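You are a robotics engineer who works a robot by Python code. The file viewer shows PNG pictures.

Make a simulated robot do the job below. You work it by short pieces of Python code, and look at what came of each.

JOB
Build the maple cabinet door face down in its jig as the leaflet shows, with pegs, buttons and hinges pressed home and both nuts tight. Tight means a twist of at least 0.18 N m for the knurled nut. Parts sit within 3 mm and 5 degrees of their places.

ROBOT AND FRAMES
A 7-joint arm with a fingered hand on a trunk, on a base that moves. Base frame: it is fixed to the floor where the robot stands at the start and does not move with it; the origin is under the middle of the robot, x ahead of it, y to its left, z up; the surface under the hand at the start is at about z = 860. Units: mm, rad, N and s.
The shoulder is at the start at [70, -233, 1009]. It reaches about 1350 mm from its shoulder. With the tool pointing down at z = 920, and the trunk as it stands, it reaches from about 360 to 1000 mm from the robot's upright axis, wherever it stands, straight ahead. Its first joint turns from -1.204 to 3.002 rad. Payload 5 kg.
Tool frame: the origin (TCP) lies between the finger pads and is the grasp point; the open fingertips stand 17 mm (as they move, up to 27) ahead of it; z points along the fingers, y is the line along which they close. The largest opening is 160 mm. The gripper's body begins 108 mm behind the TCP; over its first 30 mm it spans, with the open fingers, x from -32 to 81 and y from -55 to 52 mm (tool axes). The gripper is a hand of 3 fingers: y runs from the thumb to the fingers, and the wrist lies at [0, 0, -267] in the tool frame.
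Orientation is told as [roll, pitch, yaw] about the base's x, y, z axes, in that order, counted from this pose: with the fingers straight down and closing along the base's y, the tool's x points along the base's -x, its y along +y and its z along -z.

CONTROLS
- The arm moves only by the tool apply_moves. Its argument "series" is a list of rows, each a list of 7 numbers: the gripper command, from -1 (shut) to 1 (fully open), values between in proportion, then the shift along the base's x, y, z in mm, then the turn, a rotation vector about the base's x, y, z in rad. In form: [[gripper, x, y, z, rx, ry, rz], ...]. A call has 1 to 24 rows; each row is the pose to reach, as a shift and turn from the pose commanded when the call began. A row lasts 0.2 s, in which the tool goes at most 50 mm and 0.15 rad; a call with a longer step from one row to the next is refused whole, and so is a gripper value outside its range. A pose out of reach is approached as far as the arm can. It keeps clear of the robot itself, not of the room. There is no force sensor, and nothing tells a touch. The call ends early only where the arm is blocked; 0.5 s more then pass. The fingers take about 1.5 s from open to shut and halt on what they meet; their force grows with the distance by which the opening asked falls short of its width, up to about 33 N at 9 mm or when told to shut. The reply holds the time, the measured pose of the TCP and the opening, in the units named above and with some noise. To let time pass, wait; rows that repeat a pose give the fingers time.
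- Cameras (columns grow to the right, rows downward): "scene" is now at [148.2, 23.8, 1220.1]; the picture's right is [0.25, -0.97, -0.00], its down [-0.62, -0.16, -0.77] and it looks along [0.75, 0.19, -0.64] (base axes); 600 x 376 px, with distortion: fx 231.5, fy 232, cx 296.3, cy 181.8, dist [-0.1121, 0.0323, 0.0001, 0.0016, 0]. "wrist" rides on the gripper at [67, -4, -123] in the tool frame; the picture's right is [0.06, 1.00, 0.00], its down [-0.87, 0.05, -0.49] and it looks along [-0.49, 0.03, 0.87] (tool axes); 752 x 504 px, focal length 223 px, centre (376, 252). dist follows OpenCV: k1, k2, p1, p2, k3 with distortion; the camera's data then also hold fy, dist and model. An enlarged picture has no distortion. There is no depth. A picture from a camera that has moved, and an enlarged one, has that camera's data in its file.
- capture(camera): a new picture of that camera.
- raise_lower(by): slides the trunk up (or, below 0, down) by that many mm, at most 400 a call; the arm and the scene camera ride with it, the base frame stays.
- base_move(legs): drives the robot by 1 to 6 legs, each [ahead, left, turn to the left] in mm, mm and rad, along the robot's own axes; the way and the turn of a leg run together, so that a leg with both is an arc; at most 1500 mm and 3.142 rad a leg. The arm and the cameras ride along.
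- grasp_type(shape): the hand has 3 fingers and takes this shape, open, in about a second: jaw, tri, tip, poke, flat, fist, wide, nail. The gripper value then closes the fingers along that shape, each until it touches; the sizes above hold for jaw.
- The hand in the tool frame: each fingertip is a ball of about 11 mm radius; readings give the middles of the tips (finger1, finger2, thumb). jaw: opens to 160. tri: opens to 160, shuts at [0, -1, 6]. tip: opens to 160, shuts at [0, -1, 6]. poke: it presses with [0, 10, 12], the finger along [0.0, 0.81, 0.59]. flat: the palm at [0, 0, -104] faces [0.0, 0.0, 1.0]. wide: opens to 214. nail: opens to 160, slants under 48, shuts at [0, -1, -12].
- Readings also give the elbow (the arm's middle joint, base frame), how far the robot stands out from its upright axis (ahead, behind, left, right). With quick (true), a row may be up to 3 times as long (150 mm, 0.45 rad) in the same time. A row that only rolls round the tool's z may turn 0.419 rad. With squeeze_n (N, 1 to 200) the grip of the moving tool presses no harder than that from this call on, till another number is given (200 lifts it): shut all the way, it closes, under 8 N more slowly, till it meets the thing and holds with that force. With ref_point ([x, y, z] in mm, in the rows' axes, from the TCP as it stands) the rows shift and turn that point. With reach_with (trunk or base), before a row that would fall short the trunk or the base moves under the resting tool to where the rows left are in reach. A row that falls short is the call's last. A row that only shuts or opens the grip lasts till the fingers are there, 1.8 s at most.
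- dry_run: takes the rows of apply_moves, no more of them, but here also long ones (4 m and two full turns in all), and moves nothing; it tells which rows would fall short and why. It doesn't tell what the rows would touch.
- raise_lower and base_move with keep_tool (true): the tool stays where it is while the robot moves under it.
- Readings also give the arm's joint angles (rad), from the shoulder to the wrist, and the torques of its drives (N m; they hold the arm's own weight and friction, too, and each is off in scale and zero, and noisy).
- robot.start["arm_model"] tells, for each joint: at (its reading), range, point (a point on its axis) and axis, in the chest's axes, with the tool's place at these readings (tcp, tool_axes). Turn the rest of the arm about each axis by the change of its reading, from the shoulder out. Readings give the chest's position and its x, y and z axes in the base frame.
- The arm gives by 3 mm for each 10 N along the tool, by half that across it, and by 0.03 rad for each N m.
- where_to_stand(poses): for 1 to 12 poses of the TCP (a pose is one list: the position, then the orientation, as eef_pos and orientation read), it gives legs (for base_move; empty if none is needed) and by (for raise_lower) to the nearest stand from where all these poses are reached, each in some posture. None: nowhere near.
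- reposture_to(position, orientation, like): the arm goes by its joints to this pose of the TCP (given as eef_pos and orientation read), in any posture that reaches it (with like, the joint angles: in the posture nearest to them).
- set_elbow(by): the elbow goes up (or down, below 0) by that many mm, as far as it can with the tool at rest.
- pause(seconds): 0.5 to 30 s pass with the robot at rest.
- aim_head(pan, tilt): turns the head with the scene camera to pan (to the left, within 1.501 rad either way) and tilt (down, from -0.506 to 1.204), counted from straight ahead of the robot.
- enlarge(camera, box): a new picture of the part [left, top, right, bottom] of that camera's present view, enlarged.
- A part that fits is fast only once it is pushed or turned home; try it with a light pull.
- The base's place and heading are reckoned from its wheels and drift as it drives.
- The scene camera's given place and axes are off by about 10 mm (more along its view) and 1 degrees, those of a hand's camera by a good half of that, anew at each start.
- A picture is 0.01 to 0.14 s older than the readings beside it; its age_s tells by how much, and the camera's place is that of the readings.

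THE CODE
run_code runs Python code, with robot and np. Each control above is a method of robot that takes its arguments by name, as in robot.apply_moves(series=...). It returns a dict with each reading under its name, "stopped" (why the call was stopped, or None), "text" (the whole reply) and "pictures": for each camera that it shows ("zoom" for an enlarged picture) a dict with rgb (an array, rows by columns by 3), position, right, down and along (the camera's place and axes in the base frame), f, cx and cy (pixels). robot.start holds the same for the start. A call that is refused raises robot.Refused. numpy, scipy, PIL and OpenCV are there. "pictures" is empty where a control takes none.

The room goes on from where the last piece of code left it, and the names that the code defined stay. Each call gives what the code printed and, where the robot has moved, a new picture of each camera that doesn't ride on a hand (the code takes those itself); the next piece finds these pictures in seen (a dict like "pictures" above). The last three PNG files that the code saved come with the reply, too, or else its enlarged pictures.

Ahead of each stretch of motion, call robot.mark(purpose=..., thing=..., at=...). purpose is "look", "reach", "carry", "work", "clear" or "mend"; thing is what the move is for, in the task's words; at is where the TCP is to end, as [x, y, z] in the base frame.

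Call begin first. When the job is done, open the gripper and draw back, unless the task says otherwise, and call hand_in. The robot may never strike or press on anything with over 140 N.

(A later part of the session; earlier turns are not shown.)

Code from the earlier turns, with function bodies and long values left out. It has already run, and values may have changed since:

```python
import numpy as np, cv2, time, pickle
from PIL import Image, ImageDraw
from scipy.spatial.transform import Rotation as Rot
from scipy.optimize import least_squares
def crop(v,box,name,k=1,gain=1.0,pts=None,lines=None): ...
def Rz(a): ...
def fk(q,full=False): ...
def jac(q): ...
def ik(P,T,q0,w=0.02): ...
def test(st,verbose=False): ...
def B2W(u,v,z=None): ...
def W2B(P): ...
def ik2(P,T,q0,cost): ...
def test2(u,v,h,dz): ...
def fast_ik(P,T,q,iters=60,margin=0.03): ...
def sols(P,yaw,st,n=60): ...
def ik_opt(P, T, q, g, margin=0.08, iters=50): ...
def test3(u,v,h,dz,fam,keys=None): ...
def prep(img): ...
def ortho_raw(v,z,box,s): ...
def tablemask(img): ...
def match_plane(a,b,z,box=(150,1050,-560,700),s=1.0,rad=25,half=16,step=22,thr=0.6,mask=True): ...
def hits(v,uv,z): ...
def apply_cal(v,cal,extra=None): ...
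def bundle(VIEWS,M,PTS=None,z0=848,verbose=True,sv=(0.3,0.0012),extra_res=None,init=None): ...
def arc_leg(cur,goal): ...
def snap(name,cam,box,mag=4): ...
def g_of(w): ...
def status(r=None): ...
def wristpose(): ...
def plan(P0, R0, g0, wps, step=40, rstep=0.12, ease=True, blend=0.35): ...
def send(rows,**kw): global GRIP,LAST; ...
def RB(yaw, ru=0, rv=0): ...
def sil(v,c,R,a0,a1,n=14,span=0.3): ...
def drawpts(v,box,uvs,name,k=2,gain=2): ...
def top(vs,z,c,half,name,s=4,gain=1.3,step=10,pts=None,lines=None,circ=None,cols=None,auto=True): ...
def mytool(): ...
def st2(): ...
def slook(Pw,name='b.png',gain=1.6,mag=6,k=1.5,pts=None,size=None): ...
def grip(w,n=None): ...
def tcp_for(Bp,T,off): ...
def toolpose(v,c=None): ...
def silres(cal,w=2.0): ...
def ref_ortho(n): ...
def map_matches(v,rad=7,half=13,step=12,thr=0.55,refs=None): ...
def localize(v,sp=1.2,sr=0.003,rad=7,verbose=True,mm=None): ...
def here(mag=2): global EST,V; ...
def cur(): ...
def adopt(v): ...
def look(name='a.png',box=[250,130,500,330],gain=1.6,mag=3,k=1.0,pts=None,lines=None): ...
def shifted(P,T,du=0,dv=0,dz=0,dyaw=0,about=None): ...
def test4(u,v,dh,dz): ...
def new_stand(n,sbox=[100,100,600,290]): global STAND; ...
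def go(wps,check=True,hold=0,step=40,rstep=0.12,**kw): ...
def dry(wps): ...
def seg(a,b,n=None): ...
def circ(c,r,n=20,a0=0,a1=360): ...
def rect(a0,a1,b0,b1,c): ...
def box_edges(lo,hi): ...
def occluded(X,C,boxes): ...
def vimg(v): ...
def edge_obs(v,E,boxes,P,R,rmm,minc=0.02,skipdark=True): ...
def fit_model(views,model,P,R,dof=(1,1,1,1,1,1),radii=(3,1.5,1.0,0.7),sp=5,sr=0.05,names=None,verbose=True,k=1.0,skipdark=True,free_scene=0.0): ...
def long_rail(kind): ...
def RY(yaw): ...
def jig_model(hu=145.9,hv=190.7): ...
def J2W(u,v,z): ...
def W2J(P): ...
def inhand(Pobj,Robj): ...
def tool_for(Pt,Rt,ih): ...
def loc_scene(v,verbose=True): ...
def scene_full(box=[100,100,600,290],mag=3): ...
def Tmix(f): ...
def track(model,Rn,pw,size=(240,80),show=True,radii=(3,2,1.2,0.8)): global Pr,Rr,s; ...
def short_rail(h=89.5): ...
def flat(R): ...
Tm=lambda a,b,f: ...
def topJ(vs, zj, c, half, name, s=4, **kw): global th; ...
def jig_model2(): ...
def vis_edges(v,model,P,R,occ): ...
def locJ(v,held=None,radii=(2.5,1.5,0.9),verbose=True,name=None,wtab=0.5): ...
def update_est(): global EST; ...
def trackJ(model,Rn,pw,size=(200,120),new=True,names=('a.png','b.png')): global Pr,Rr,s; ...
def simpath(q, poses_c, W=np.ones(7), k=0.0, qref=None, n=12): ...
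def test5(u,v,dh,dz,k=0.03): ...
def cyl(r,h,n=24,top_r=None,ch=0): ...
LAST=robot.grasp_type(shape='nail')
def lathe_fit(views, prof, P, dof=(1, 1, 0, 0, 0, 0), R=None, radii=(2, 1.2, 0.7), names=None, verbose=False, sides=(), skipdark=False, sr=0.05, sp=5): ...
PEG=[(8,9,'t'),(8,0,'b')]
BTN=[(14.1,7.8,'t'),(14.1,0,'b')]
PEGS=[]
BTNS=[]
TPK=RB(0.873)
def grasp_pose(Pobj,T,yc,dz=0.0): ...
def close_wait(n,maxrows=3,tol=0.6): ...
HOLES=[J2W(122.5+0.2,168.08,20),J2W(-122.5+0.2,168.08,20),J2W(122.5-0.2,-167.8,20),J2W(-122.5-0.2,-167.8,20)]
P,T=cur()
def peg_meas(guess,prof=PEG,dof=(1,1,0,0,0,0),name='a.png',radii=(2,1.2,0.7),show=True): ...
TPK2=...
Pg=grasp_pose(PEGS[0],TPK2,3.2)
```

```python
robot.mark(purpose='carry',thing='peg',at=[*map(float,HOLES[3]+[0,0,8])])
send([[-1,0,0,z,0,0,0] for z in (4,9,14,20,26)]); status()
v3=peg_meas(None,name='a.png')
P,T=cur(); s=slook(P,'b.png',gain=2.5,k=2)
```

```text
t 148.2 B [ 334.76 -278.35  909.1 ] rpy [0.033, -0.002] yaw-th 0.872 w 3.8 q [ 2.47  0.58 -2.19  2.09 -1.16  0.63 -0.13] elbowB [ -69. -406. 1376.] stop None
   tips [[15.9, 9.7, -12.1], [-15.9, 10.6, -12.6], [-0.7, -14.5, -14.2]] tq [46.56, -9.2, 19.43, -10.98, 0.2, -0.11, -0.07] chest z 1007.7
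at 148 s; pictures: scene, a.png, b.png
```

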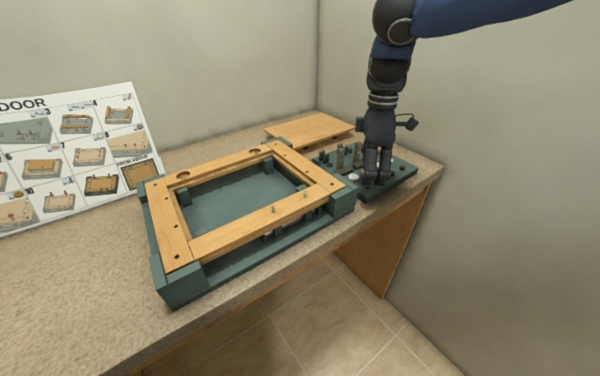

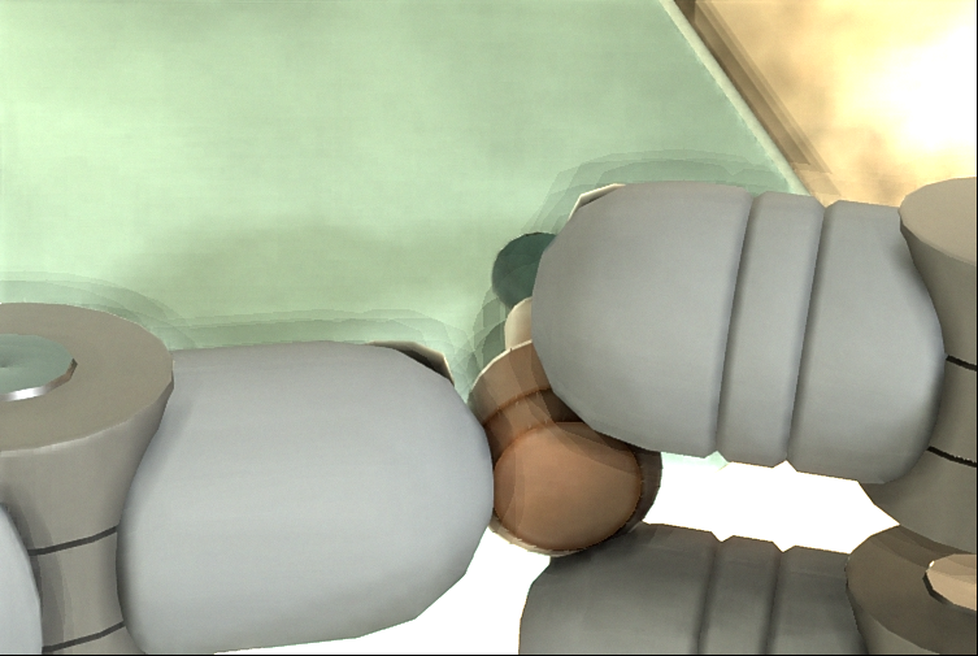

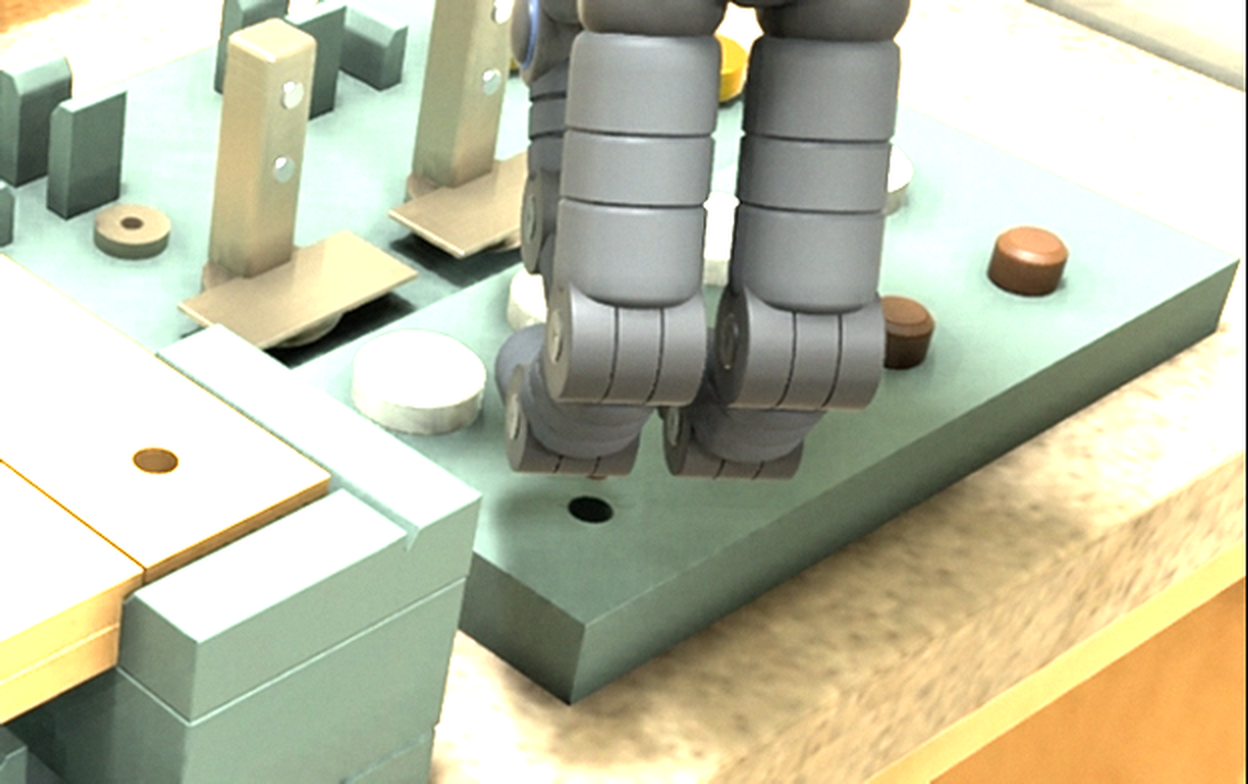

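```python
import inspect, types
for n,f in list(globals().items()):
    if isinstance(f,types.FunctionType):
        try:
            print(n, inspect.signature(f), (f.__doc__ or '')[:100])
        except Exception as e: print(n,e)
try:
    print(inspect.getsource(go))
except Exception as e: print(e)
print(cur())
print(HOLES, PEGS, BTNS, PEG, BTN, TPK2)
print(LAST['text'] if isinstance(LAST,dict) and 'text' in LAST else type(LAST))
```

```text
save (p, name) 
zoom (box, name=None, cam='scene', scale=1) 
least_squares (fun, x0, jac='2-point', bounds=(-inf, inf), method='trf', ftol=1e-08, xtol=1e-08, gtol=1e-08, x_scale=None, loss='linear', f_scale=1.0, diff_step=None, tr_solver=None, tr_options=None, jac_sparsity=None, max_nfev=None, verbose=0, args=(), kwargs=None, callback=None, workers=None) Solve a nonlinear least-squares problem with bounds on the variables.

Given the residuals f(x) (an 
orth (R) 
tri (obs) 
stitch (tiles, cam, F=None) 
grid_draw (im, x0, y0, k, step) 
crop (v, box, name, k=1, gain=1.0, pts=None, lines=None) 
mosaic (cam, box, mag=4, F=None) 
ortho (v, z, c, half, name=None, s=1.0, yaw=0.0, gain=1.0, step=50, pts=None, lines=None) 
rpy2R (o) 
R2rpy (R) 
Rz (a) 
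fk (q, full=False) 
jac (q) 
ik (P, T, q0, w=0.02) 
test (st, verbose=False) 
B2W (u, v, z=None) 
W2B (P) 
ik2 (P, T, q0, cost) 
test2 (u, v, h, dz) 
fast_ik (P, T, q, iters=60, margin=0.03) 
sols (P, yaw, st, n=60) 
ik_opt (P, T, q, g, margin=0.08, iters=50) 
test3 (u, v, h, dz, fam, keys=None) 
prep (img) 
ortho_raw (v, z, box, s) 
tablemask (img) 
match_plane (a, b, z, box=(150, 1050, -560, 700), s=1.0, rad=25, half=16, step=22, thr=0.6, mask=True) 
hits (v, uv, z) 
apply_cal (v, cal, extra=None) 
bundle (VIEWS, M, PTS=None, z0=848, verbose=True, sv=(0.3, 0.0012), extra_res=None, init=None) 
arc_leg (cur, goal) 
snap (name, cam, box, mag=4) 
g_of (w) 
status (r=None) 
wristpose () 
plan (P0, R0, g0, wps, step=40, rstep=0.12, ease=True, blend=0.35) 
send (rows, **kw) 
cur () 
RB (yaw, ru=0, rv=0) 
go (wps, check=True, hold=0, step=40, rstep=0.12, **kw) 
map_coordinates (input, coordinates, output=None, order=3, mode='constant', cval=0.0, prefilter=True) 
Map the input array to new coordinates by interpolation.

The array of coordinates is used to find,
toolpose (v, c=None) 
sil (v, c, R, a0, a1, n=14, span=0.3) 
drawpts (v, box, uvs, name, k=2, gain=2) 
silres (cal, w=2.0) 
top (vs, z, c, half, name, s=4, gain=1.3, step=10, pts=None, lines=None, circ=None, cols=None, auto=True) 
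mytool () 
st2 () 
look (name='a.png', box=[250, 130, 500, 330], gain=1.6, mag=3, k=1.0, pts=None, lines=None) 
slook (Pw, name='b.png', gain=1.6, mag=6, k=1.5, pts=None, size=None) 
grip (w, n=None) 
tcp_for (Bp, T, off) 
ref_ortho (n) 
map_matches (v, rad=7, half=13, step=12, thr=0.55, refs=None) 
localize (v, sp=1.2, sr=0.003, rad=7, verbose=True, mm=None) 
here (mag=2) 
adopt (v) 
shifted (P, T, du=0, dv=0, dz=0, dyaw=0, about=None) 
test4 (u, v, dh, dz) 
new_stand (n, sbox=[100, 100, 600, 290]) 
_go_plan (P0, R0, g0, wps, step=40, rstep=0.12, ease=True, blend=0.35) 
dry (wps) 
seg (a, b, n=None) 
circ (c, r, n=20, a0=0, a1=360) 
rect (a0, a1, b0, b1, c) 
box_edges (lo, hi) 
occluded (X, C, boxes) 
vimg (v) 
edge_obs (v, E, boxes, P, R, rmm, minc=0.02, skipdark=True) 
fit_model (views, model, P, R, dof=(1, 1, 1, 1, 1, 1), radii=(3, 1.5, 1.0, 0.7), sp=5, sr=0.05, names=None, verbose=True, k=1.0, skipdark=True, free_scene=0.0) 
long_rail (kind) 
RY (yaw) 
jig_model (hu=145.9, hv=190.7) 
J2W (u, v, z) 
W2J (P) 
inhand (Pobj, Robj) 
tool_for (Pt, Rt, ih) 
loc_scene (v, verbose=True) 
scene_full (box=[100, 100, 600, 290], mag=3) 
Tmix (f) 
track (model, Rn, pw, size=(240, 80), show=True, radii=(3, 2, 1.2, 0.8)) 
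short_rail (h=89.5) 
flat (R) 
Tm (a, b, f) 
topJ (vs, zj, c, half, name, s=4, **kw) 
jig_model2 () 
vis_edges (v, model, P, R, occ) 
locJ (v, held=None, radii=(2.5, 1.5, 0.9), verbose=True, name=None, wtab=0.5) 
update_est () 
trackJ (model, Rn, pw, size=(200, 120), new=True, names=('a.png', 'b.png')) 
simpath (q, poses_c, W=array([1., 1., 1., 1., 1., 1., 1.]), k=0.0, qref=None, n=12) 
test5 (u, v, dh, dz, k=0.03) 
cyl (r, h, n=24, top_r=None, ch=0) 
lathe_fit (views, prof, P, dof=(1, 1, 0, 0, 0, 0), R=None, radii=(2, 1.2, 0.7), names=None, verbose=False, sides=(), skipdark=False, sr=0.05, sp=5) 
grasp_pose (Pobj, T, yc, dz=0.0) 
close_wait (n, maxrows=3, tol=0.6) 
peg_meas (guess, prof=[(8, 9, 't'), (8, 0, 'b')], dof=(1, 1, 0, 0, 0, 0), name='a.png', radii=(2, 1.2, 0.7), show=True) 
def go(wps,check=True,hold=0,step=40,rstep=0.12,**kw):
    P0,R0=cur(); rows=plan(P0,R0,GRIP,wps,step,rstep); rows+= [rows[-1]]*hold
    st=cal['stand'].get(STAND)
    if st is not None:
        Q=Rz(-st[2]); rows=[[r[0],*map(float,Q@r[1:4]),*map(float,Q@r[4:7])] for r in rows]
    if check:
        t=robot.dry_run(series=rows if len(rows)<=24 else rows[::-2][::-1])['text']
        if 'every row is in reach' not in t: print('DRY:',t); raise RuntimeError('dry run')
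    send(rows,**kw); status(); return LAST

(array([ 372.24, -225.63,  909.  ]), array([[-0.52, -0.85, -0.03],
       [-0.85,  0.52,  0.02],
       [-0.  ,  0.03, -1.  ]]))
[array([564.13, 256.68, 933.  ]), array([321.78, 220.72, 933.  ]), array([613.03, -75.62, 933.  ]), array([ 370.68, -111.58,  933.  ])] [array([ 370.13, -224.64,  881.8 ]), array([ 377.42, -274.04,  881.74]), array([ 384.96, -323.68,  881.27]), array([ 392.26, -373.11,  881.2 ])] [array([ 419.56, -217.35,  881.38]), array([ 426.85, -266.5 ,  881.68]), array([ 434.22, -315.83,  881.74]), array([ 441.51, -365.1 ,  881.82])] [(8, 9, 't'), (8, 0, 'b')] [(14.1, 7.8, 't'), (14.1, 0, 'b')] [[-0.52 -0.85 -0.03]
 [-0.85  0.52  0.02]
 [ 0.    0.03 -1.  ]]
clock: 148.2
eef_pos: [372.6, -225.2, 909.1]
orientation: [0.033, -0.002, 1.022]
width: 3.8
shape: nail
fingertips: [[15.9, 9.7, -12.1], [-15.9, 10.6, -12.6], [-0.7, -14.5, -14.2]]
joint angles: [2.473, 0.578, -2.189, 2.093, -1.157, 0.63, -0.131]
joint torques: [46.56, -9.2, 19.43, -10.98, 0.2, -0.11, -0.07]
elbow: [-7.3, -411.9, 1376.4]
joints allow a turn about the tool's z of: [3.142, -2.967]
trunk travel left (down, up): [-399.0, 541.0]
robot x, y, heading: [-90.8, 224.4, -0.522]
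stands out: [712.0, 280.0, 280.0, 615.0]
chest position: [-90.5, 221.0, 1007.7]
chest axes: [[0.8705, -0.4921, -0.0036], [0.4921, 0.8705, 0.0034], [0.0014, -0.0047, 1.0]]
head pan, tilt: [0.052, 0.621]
at 148 s; pictures: none, as the robot has not moved
```

```python
v=look('a.png',box=[0,0,752,504],mag=2,gain=1.4,k=0.9)
v2=peg_meas(None,name='b.png')
s=scene_full(); crop(s,[0,0,s.img.shape[1],s.img.shape[0]],'c.png',1,1.3)
print(W2B(cur()[0]))
```

```text
loc n=308 med 0.09 adj [ 1.32 -1.03  0.31  0.37  0.64 -0.09] sd [0.15 0.27 0.11 0.15 0.14 0.27]
[ 334.34 -278.72  909.  ]
at 148 s; pictures: a.png, b.png, c.png
```

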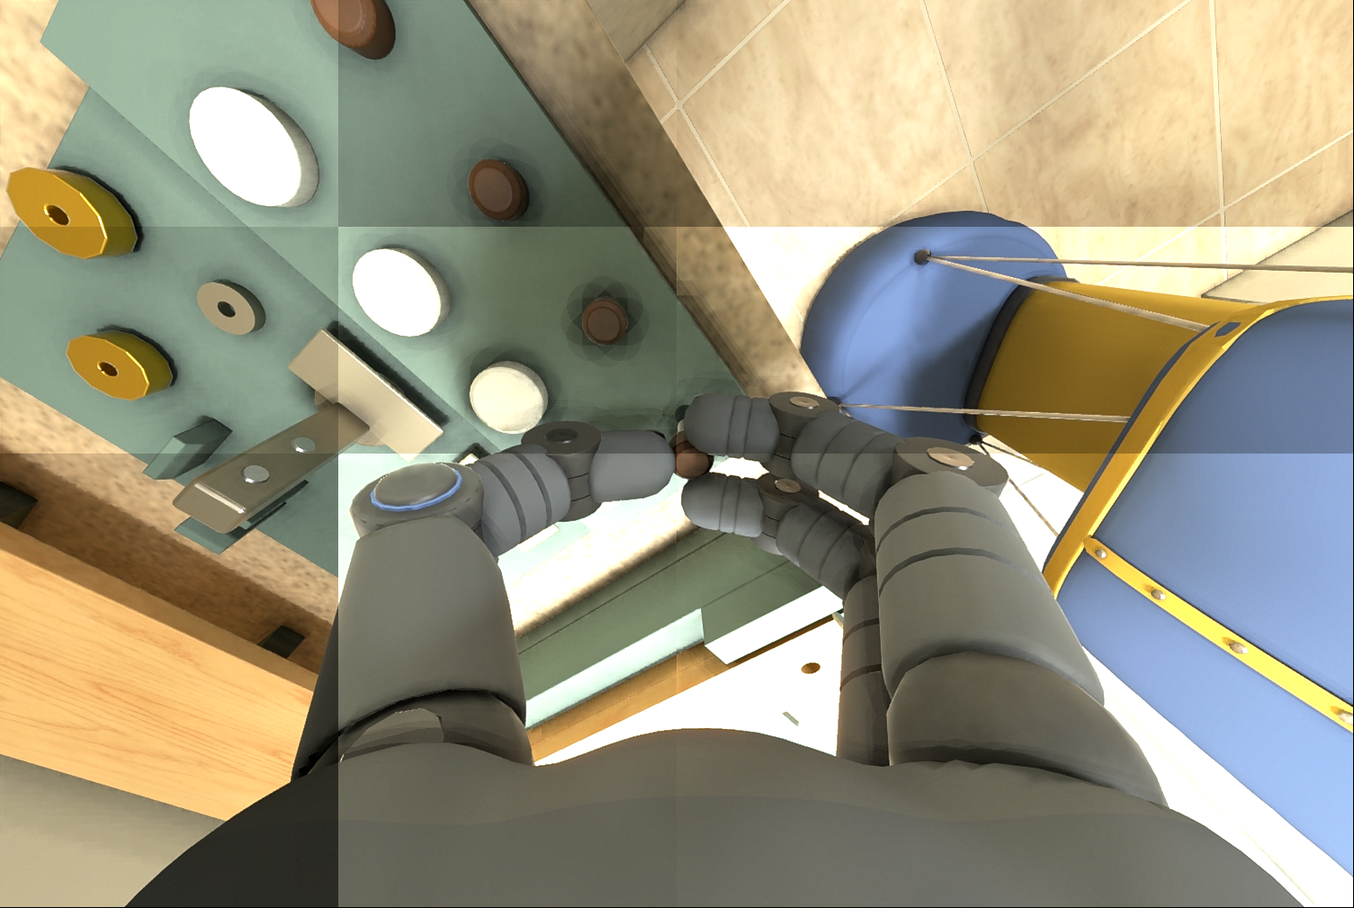

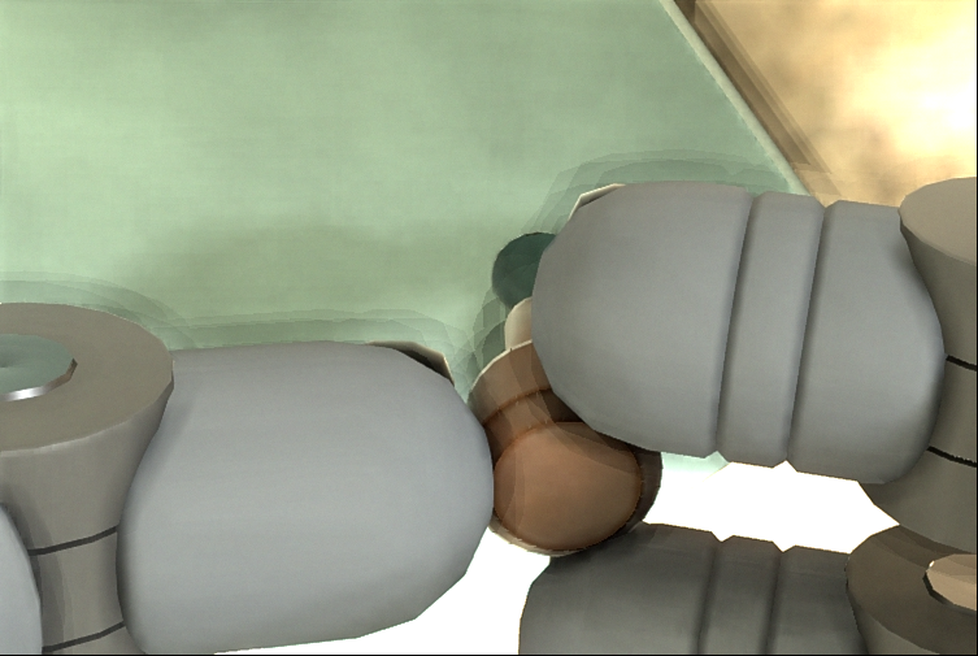

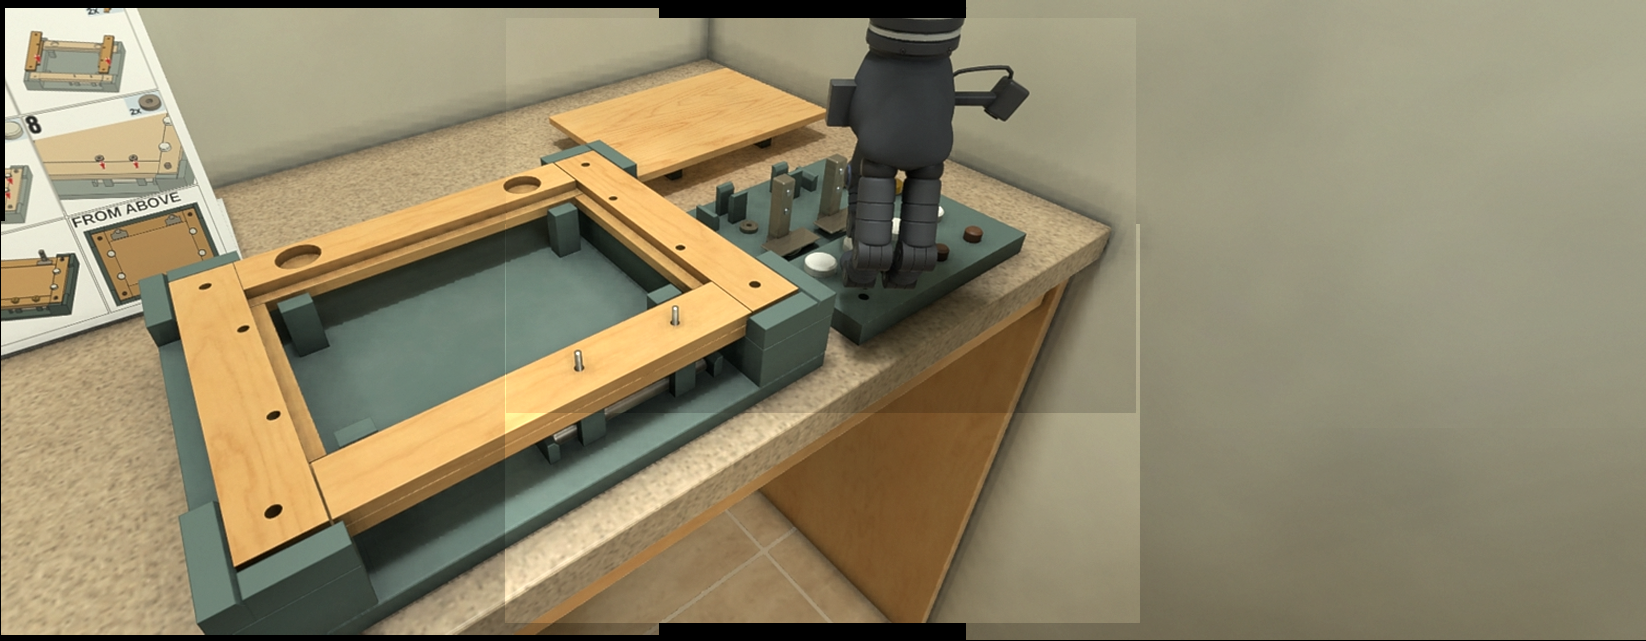

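```python
P,T=cur(); print(W2B(P))
vA=look(None,box=[250,60,375,200],mag=6)
# profile of a tray peg (peg 2)
for prof in ([(8,9,'t'),(8,0,'b')],):
    p2,_=lathe_fit([vA],prof,PEGS[1],dof=(1,1,0,0,0,0),names='a.png',verbose=True)
vB=peg_meas(None,name=None)
# model of the held peg
Pp=P+T@np.array([0,3.2,0])+[0,0,2.3]
def drawpeg(v,Pp,name,R=np.eye(3),extra=[],k=1.3):
    im=crop(v,[0,0,v.img.shape[1],v.img.shape[0]],name,k,gain=2.0); d=ImageDraw.Draw(im)
    for r,z in [(6,11.3),(8,9),(8,0),(4,-15),(2.5,-18)]:
        for a in (v.proj(Pp+circ((0,0,z),r,40)[:,:3]@R.T)+.5)*k: d.ellipse([a[0]-1,a[1]-1,a[0]+1,a[1]+1],fill=(255,0,255))
    for c,r in extra:
        for a in (v.proj(circ(c,r,40)[:,:3])+.5)*k: d.ellipse([a[0]-1,a[1]-1,a[0]+1,a[1]+1],fill=(255,255,0))
    im.save(name)
drawpeg(vB,Pp,'b.png',extra=[((Pp[0],Pp[1],881),4.3)])
print(np.array(vB.pos), W2B(vB.pos))
```

```text
[ 334.34 -278.72  909.  ]
   lathe n [47] med [0.04] B [ 331.42 -328.29  881.74] axis(B) [   0.    0. 1000.]
[ 344.55 -290.98 1039.82] [ 297.2  -339.2  1039.82]
at 148 s; pictures: a.png, b.png
```

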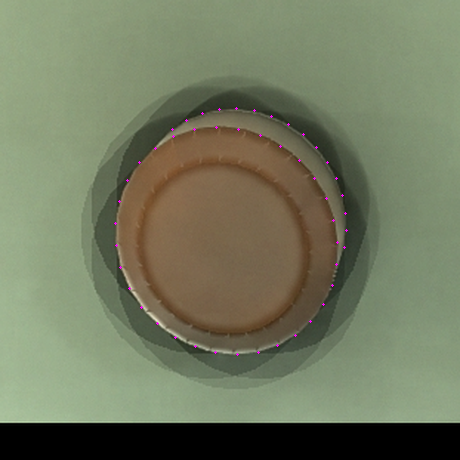

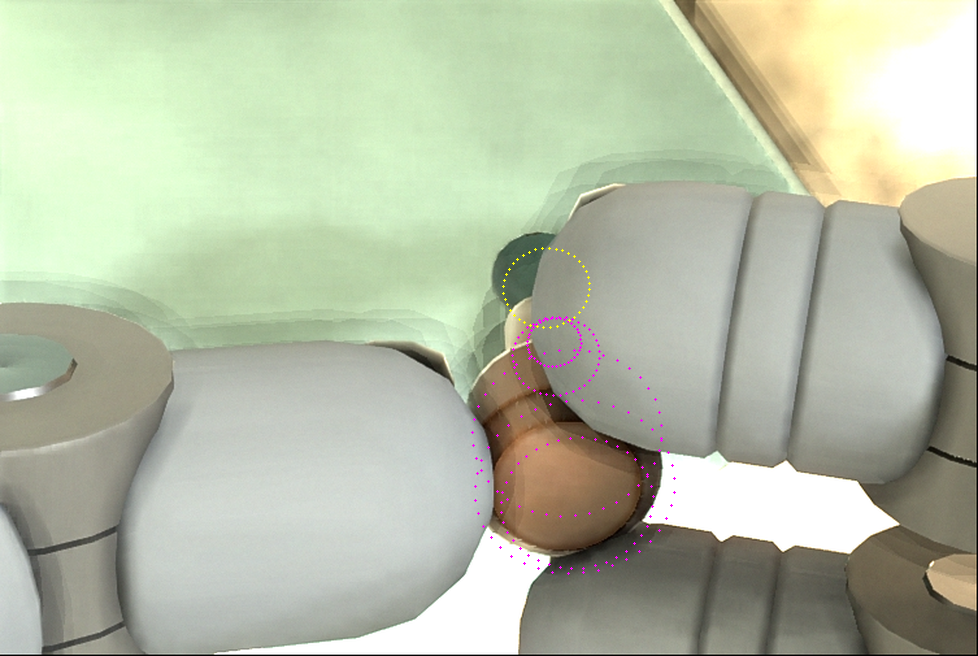

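```python
def circfit(v,c,r,rmm=(1.2,0.6),a0=0,a1=360,fixr=False,R=np.eye(3)):
    c=np.array(c,float)
    for q in rmm:
        o=edge_obs(v,circ((0,0,0),r,48,a0,a1),[],c,R,q,skipdark=False)
        def f(x):
            X=c+R@[x[0],x[1],0]+o[:,:3]*((r+(0 if fixr else x[2]))/r)@R.T
            d=((v.proj(X)-o[:,3:5])*o[:,5:7]).sum(1)/o[:,7]/0.12
            return np.r_[np.sign(d)*np.sqrt(np.log1p(d*d)),x/3]
        x=least_squares(f,np.zeros(3)).x; c=c+R@[x[0],x[1],0]; r=r+(0 if fixr else x[2])
    return c,r,len(o)
vA=look(None,box=[200,40,380,200],mag=6)
for i in (1,2):
    p2,_=lathe_fit([vA],PEG,PEGS[i],dof=(1,1,0,0,0,0),verbose=True)
    for z in (10,11,12):
        c,r,n=circfit(vA,p2+[0,0,z],6); print(i,z,c-p2,round(r,2),n)
```

```text
lathe n [47] med [0.04] B [ 331.42 -328.29  881.74] axis(B) [   0.    0. 1000.]
1 10 [ 0.19  0.12 10.  ] 6.21 43
1 11 [ 0.28  0.13 11.  ] 5.89 43
1 12 [ 0.06  0.03 12.  ] 5.86 41
   lathe n [45] med [0.09] B [ 331.3  -378.19  881.27] axis(B) [   0.    0. 1000.]
2 10 [ 0.28 -0.12 10.  ] 5.53 40
2 11 [ 0.41  0.03 11.  ] 5.84 37
2 12 [ 0.35 -0.35 12.  ] 6.3 30
at 148 s; pictures: 869_zoom.png, 870_zoom.png, 871_zoom.png
```

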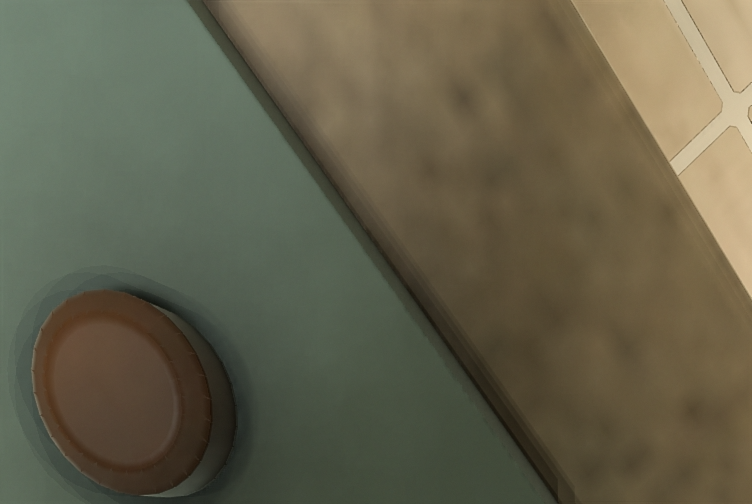

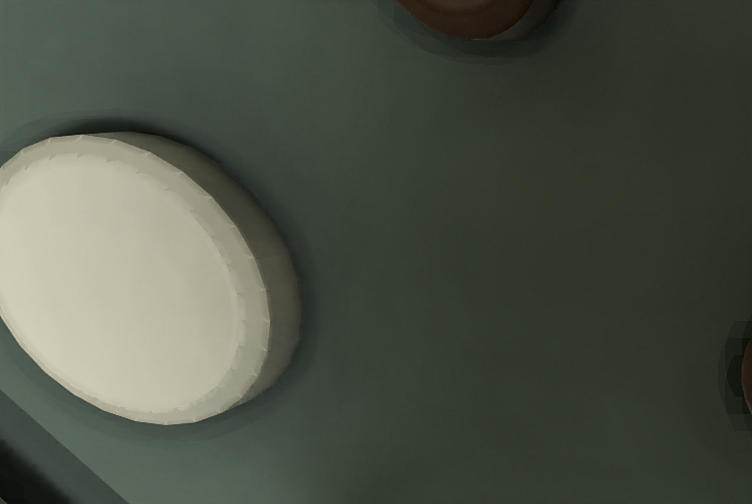

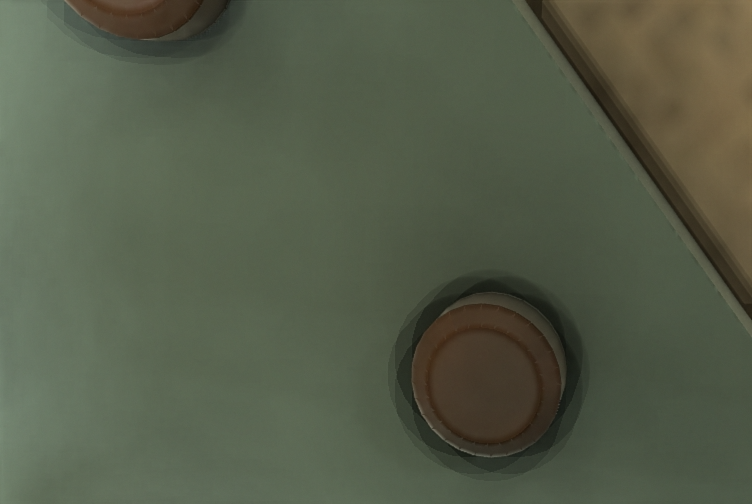

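```python
vB=peg_meas(None,name=None); Pv,Tv=toolpose(vB)
# tray hole from its visible left half
k=1.3
h0=hits(vB,np.array([[535/k,271/k]]),881.3)[0]
uvh=np.array([[492,270],[498,250],[513,237],[535,232],[552,234],[496,292],[509,306]])/k-0.5
Hh=hits(vB,uvh,881.3)
res=least_squares(lambda x:np.linalg.norm(Hh[:,:2]-x[:2],axis=1)-x[2],[*h0[:2],4.3]); print('hole',W2B([*res.x[:2],881.3]),res.x[2],res.fun)
hole=np.array([*res.x[:2],881.3])
for z in (909,910,911,912):
    c=hits(vB,np.array([[567/k,484/k]]),z+11)[0]; c,r,n=circfit(vB,c,5.9); print(z,'top centre - hole (tool axes)',Tv.T@((c-hole)*[1,1,0]),'r',round(r,2),n,'in tool',Tv.T@(c-[0,0,11]-Pv))
c=hits(vB,np.array([[567/k,484/k]]),910.5+11)[0]; c,r,n=circfit(vB,c,5.9,fixr=True)
drawpeg(vB,c-[0,0,11],'b.png',extra=[(hole,res.x[2])],k=1.9)
print(Pv)
```

```text
hole [ 331.72 -278.83  881.3 ] 4.382652027292128 [-0.08  0.06  0.04 -0.06  0.01 -0.    0.02]
909 top centre - hole (tool axes) [-1.99  0.53  0.02] r 6.04 43 in tool [-0.56  2.85 -0.01]
910 top centre - hole (tool axes) [-1.32  0.48  0.02] r 5.94 43 in tool [ 0.1   2.83 -1.01]
911 top centre - hole (tool axes) [-0.7   0.41  0.02] r 5.89 38 in tool [ 0.73  2.79 -2.02]
912 top centre - hole (tool axes) [-0.22  0.2   0.01] r 5.9 42 in tool [ 1.2   2.62 -3.02]
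[ 372.38 -226.12  908.89]
at 148 s; pictures: b.png
```

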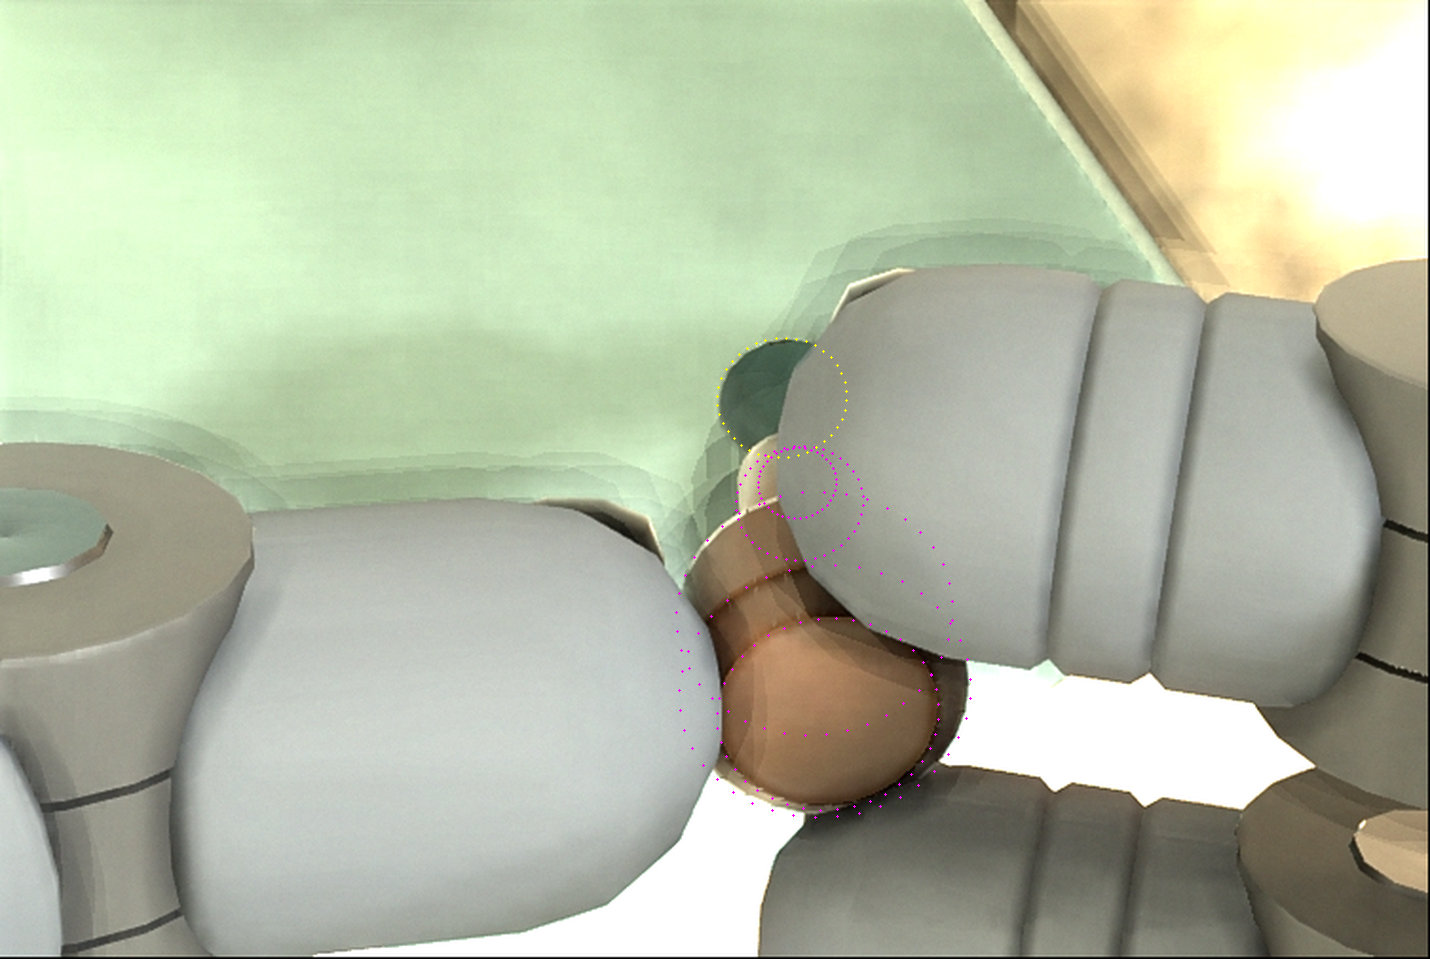

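```python
PIH=np.array([0.5,2.8,-1.7])
T=TPK2
def over(H,T,ih,dz): # TCP such that the part's origin is dz above H
    return np.asarray(H,float)+[0,0,dz]-T@ih
Pt=over(HOLES[3],T,PIH,28); print(W2B(Pt))
robot.mark(purpose='carry',thing='peg',at=[float(x) for x in over(HOLES[3],T,PIH,10)])
go([(B2W(336,-274,950),T,-1),(B2W(342,-232,970),T,-1),(Pt+[0,0,5],T,-1),(Pt,T,-1,12)],hold=2,step=32,squeeze_n=5)
here(); locJ(V,name='a.png'); update_est()
vB=peg_meas(None,name='b.png')
```

```text
[ 352.27 -167.1   959.22]
t 150.1 B [ 352.68 -167.18  958.6 ] rpy [0.029, 0.0] yaw-th 0.867 w 3.8 q [ 2.5   0.47 -2.03  2.12 -1.14  0.72  0.08] elbowB [ -29. -364. 1410.] stop None
   tips [[15.9, 9.7, -12.1], [-15.9, 10.6, -12.6], [-0.7, -14.5, -14.2]] tq [44.02, -4.39, 18.58, -12.11, 0.34, -0.1, -0.03] chest z 1007.7
   loc n=41 med 0.32 adj [ 0.47  0.39  0.56 -2.11  1.04 -0.48] sd [0.14 0.25 0.19 0.86 0.54 0.27]
   HERE B [ 353.89 -166.8   959.33] tilt [30.4  1.5] yaw-th 0.8688
   locJ wrist n 304 med 0.21 table 41 0.26 adj [ 1.14 -0.65  0.14 -0.27  1.18  0.69] sd [0.09 0.08 0.14 0.41 0.3  0.31]
   HERE(J) [-118.2  -169.71   46.03] tilt [31.5 -0. ] yaw-J 0.8727
at 150 s; pictures: scene, a.png, b.png
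```

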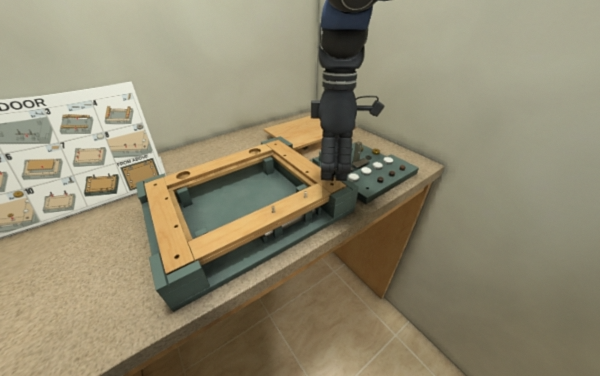

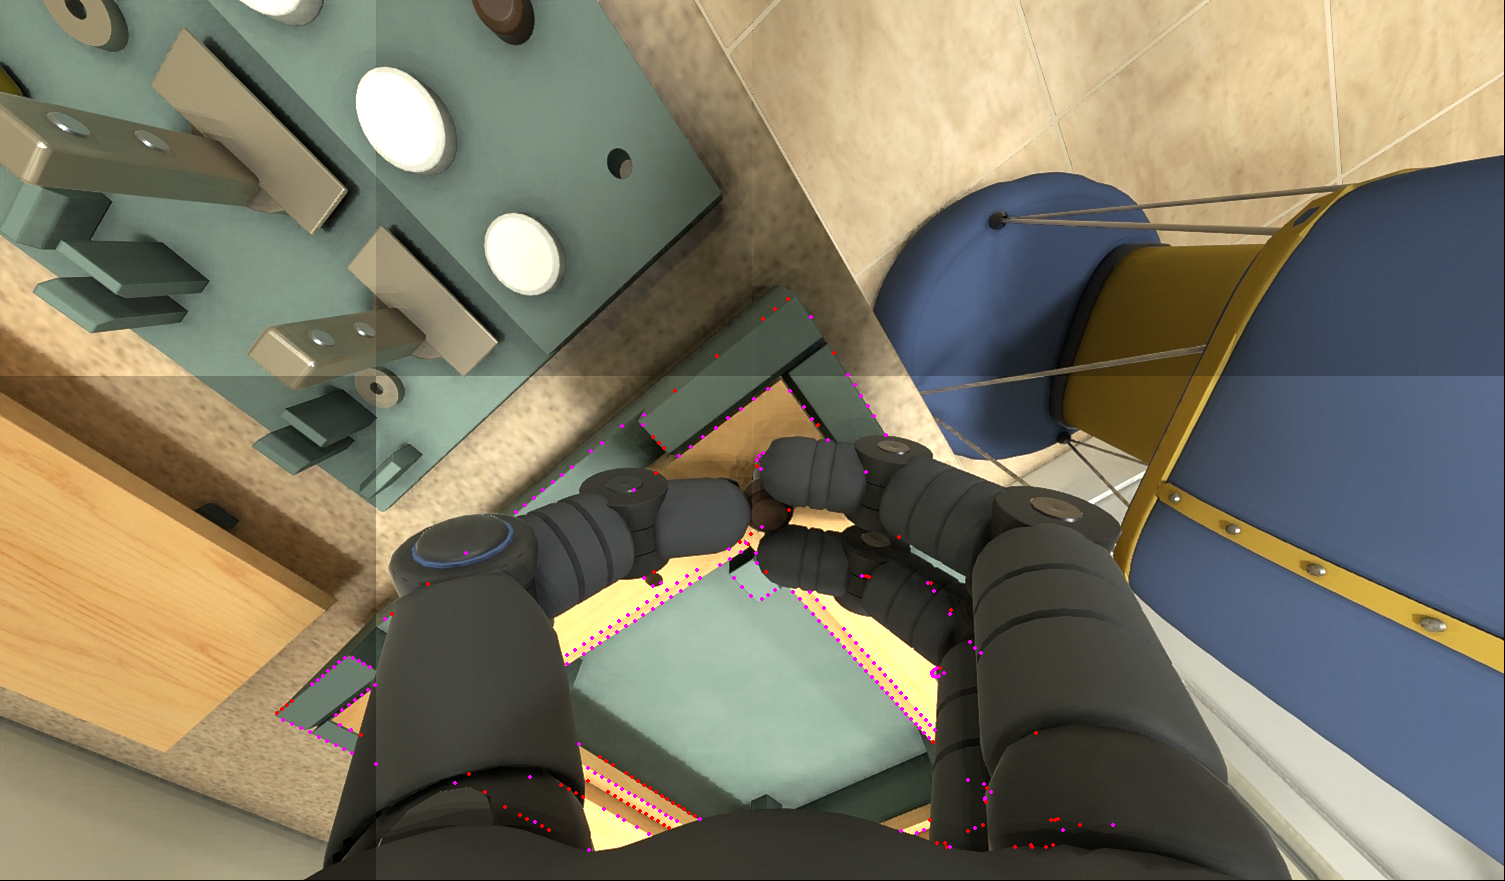

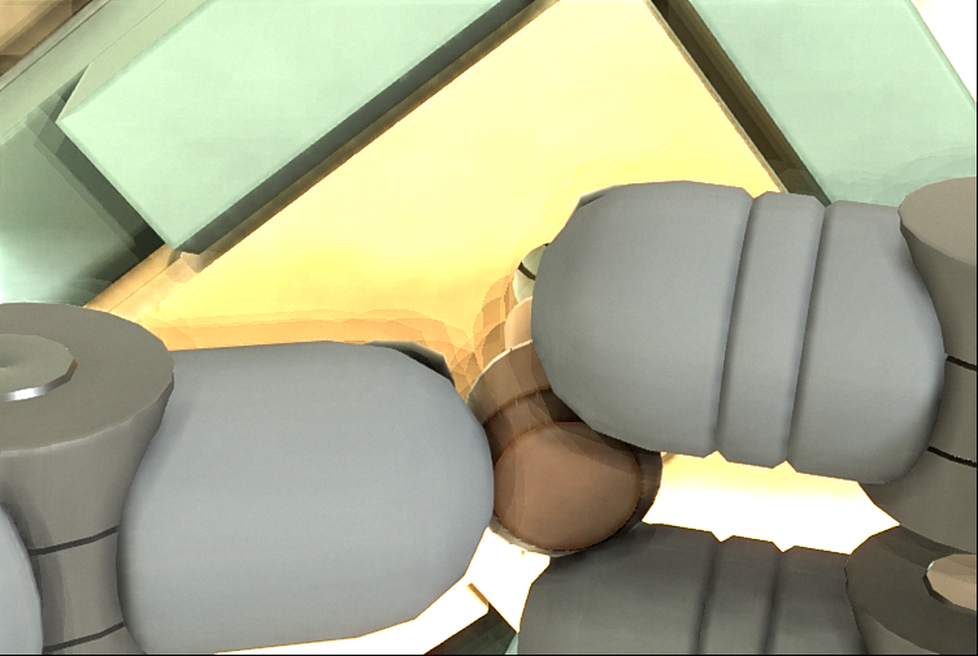

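```python
vB=peg_meas(None,name=None); Pv,Tv=toolpose(vB)
def zoomdraw(v,box,name,circs,k=6,gain=1.6):
    im=crop(v,box,name,k,gain=gain); d=ImageDraw.Draw(im)
    for c,r,col in circs:
        for a in (v.proj(circ(c,r,48)[:,:3])-box[:2]+.5)*k: d.ellipse([a[0]-1.5,a[1]-1.5,a[0]+1.5,a[1]+1.5],fill=col)
    im.save(name)
pp=Pv+Tv@PIH
zoomdraw(vB,[360,160,500,300],'b.png',[(HOLES[3],4.45,(255,0,0)),((pp[0],pp[1],933),4.45,(0,0,255))])
print(W2J(pp),W2J(HOLES[3]))
```

```text
[-120.63 -168.33   47.81] [-122.7 -167.8   20. ]
at 150 s; pictures: b.png
```

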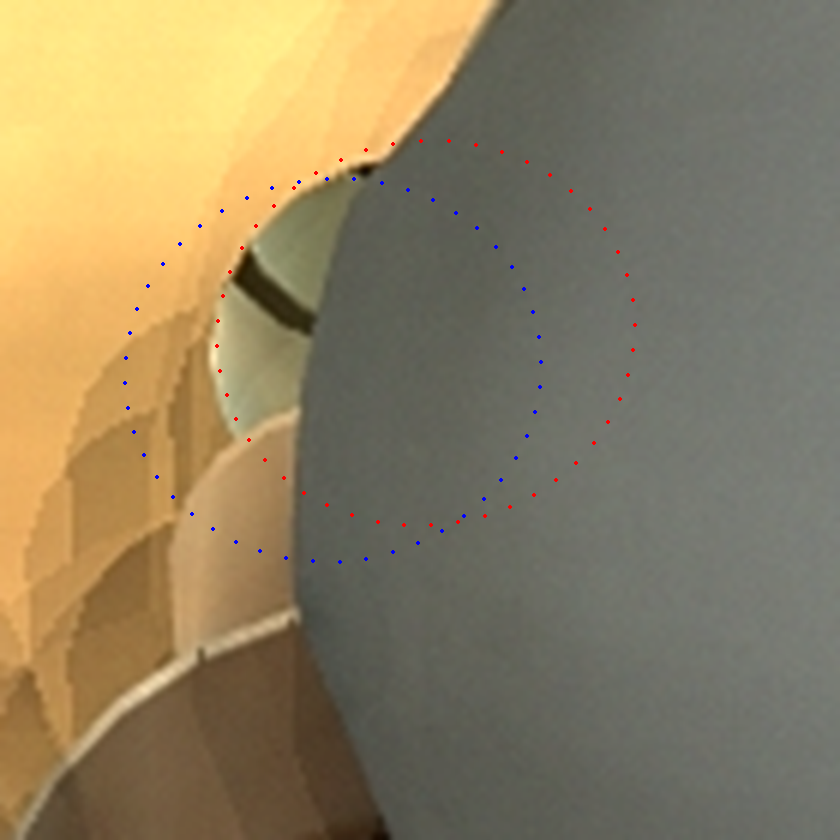

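```python
P,T=cur()
Hc=HOLES[3]-Tv@np.array([0.3,0.05,0])*[1,1,0]
go([(over(Hc,T,PIH,25),T,-1,3),(over(Hc,T,PIH,22),T,-1,3),(over(Hc,T,PIH,12),T,-1,4)],hold=1,squeeze_n=5)
here(); locJ(V); update_est()
vB=peg_meas(None,name='b.png')
Pv,Tv=toolpose(vB); print(W2J(Pv+Tv@PIH))
```

```text
t 151.7 B [ 351.42 -165.47  943.9 ] rpy [0.029, -0.001] yaw-th 0.867 w 3.9 q [ 2.48  0.47 -2.02  2.15 -1.13  0.7   0.1 ] elbowB [ -25. -371. 1406.] stop None
   tips [[15.9, 9.7, -12.1], [-14.0, 10.9, -13.1], [-0.8, -13.9, -15.1]] tq [42.74, -5.9, 16.93, -10.82, 0.2, -0.19, -0.04] chest z 1008.9
   loc n=26 med 0.22 adj [-1.25  0.18 -0.    1.41 -1.09  0.96] sd [0.29 0.35 0.26 1.53 1.16 0.45]
   HERE B [ 350.66 -166.72  943.64] tilt [30.1 -3.9] yaw-th 0.8701
   locJ wrist n 279 med 0.16 table 26 0.39 adj [ 0.38  0.44  1.42 -2.35  4.7   1.82] sd [0.11 0.09 0.17 0.45 0.48 0.34]
   HERE(J) [-121.11 -169.13   31.65] tilt [33.   2.3] yaw-J 0.8736
[-123.53 -167.75   33.45]
at 152 s; pictures: scene, b.png
```

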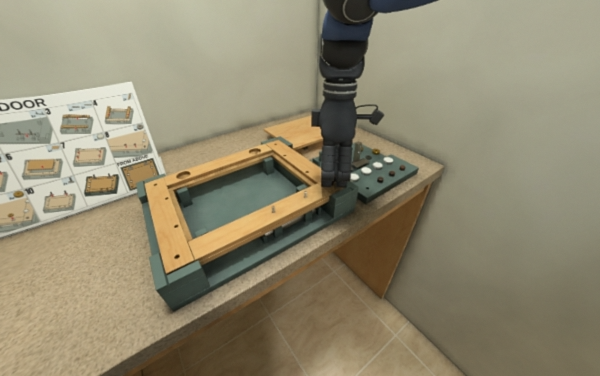

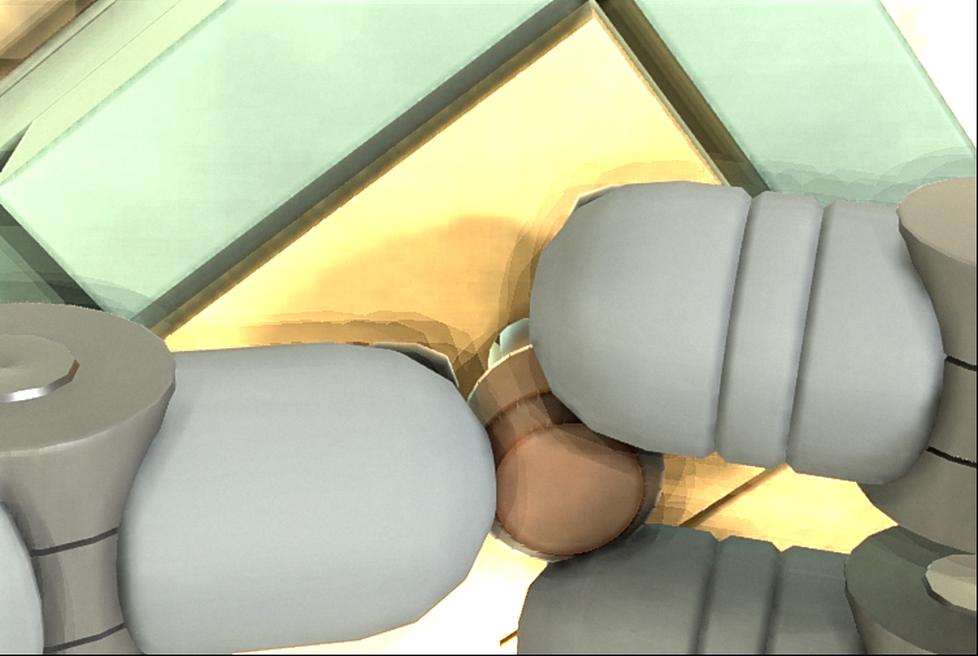

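```python
P,T=cur(); robot.mark(purpose='work',thing='peg',at=[float(x) for x in P+[0,0,-13]])
dy=-T[:,1]*[1,1,0]*0.5
go([(P+dy+[0,0,-3],T,-1,3),(P+dy+[0,0,-13.5],T,-1,3)],hold=1,squeeze_n=18)
here(); locJ(V); update_est()
vB=peg_meas(None,name='b.png')
Pv,Tv=toolpose(vB); print(W2J(Pv+Tv@PIH))
s=slook(HOLES[3],'c.png')
```

```text
t 153.3 B [ 351.82 -166.85  935.4 ] rpy [0.028, -0.001] yaw-th 0.867 w 1.9 q [ 2.48  0.47 -2.04  2.15 -1.11  0.68  0.11] elbowB [ -23. -370. 1404.] stop None
   tips [[14.4, 7.5, -13.0], [-15.5, 9.2, -13.0], [0.2, -13.1, -15.0]] tq [37.24, -7.06, 14.19, -4.92, 0.58, 0.62, 0.04] chest z 1009.5
   loc n=30 med 0.52 adj [ 0.78 -1.12  0.19  2.01 -0.14  1.2 ] sd [0.28 0.31 0.27 1.35 1.15 0.47]
   HERE B [ 352.16 -167.88  933.73] tilt [29.1 -5.4] yaw-th 0.8728
   locJ wrist n 287 med 0.14 table 30 0.42 adj [ 2.13  0.06  1.31 -2.62  4.33 -0.24] sd [0.1  0.09 0.16 0.47 0.46 0.34]
   HERE(J) [-119.46 -169.55   21.43] tilt [30.5  0.9] yaw-J 0.8741
[-121.89 -168.16   23.21]
at 153 s; pictures: scene, b.png, c.png
```

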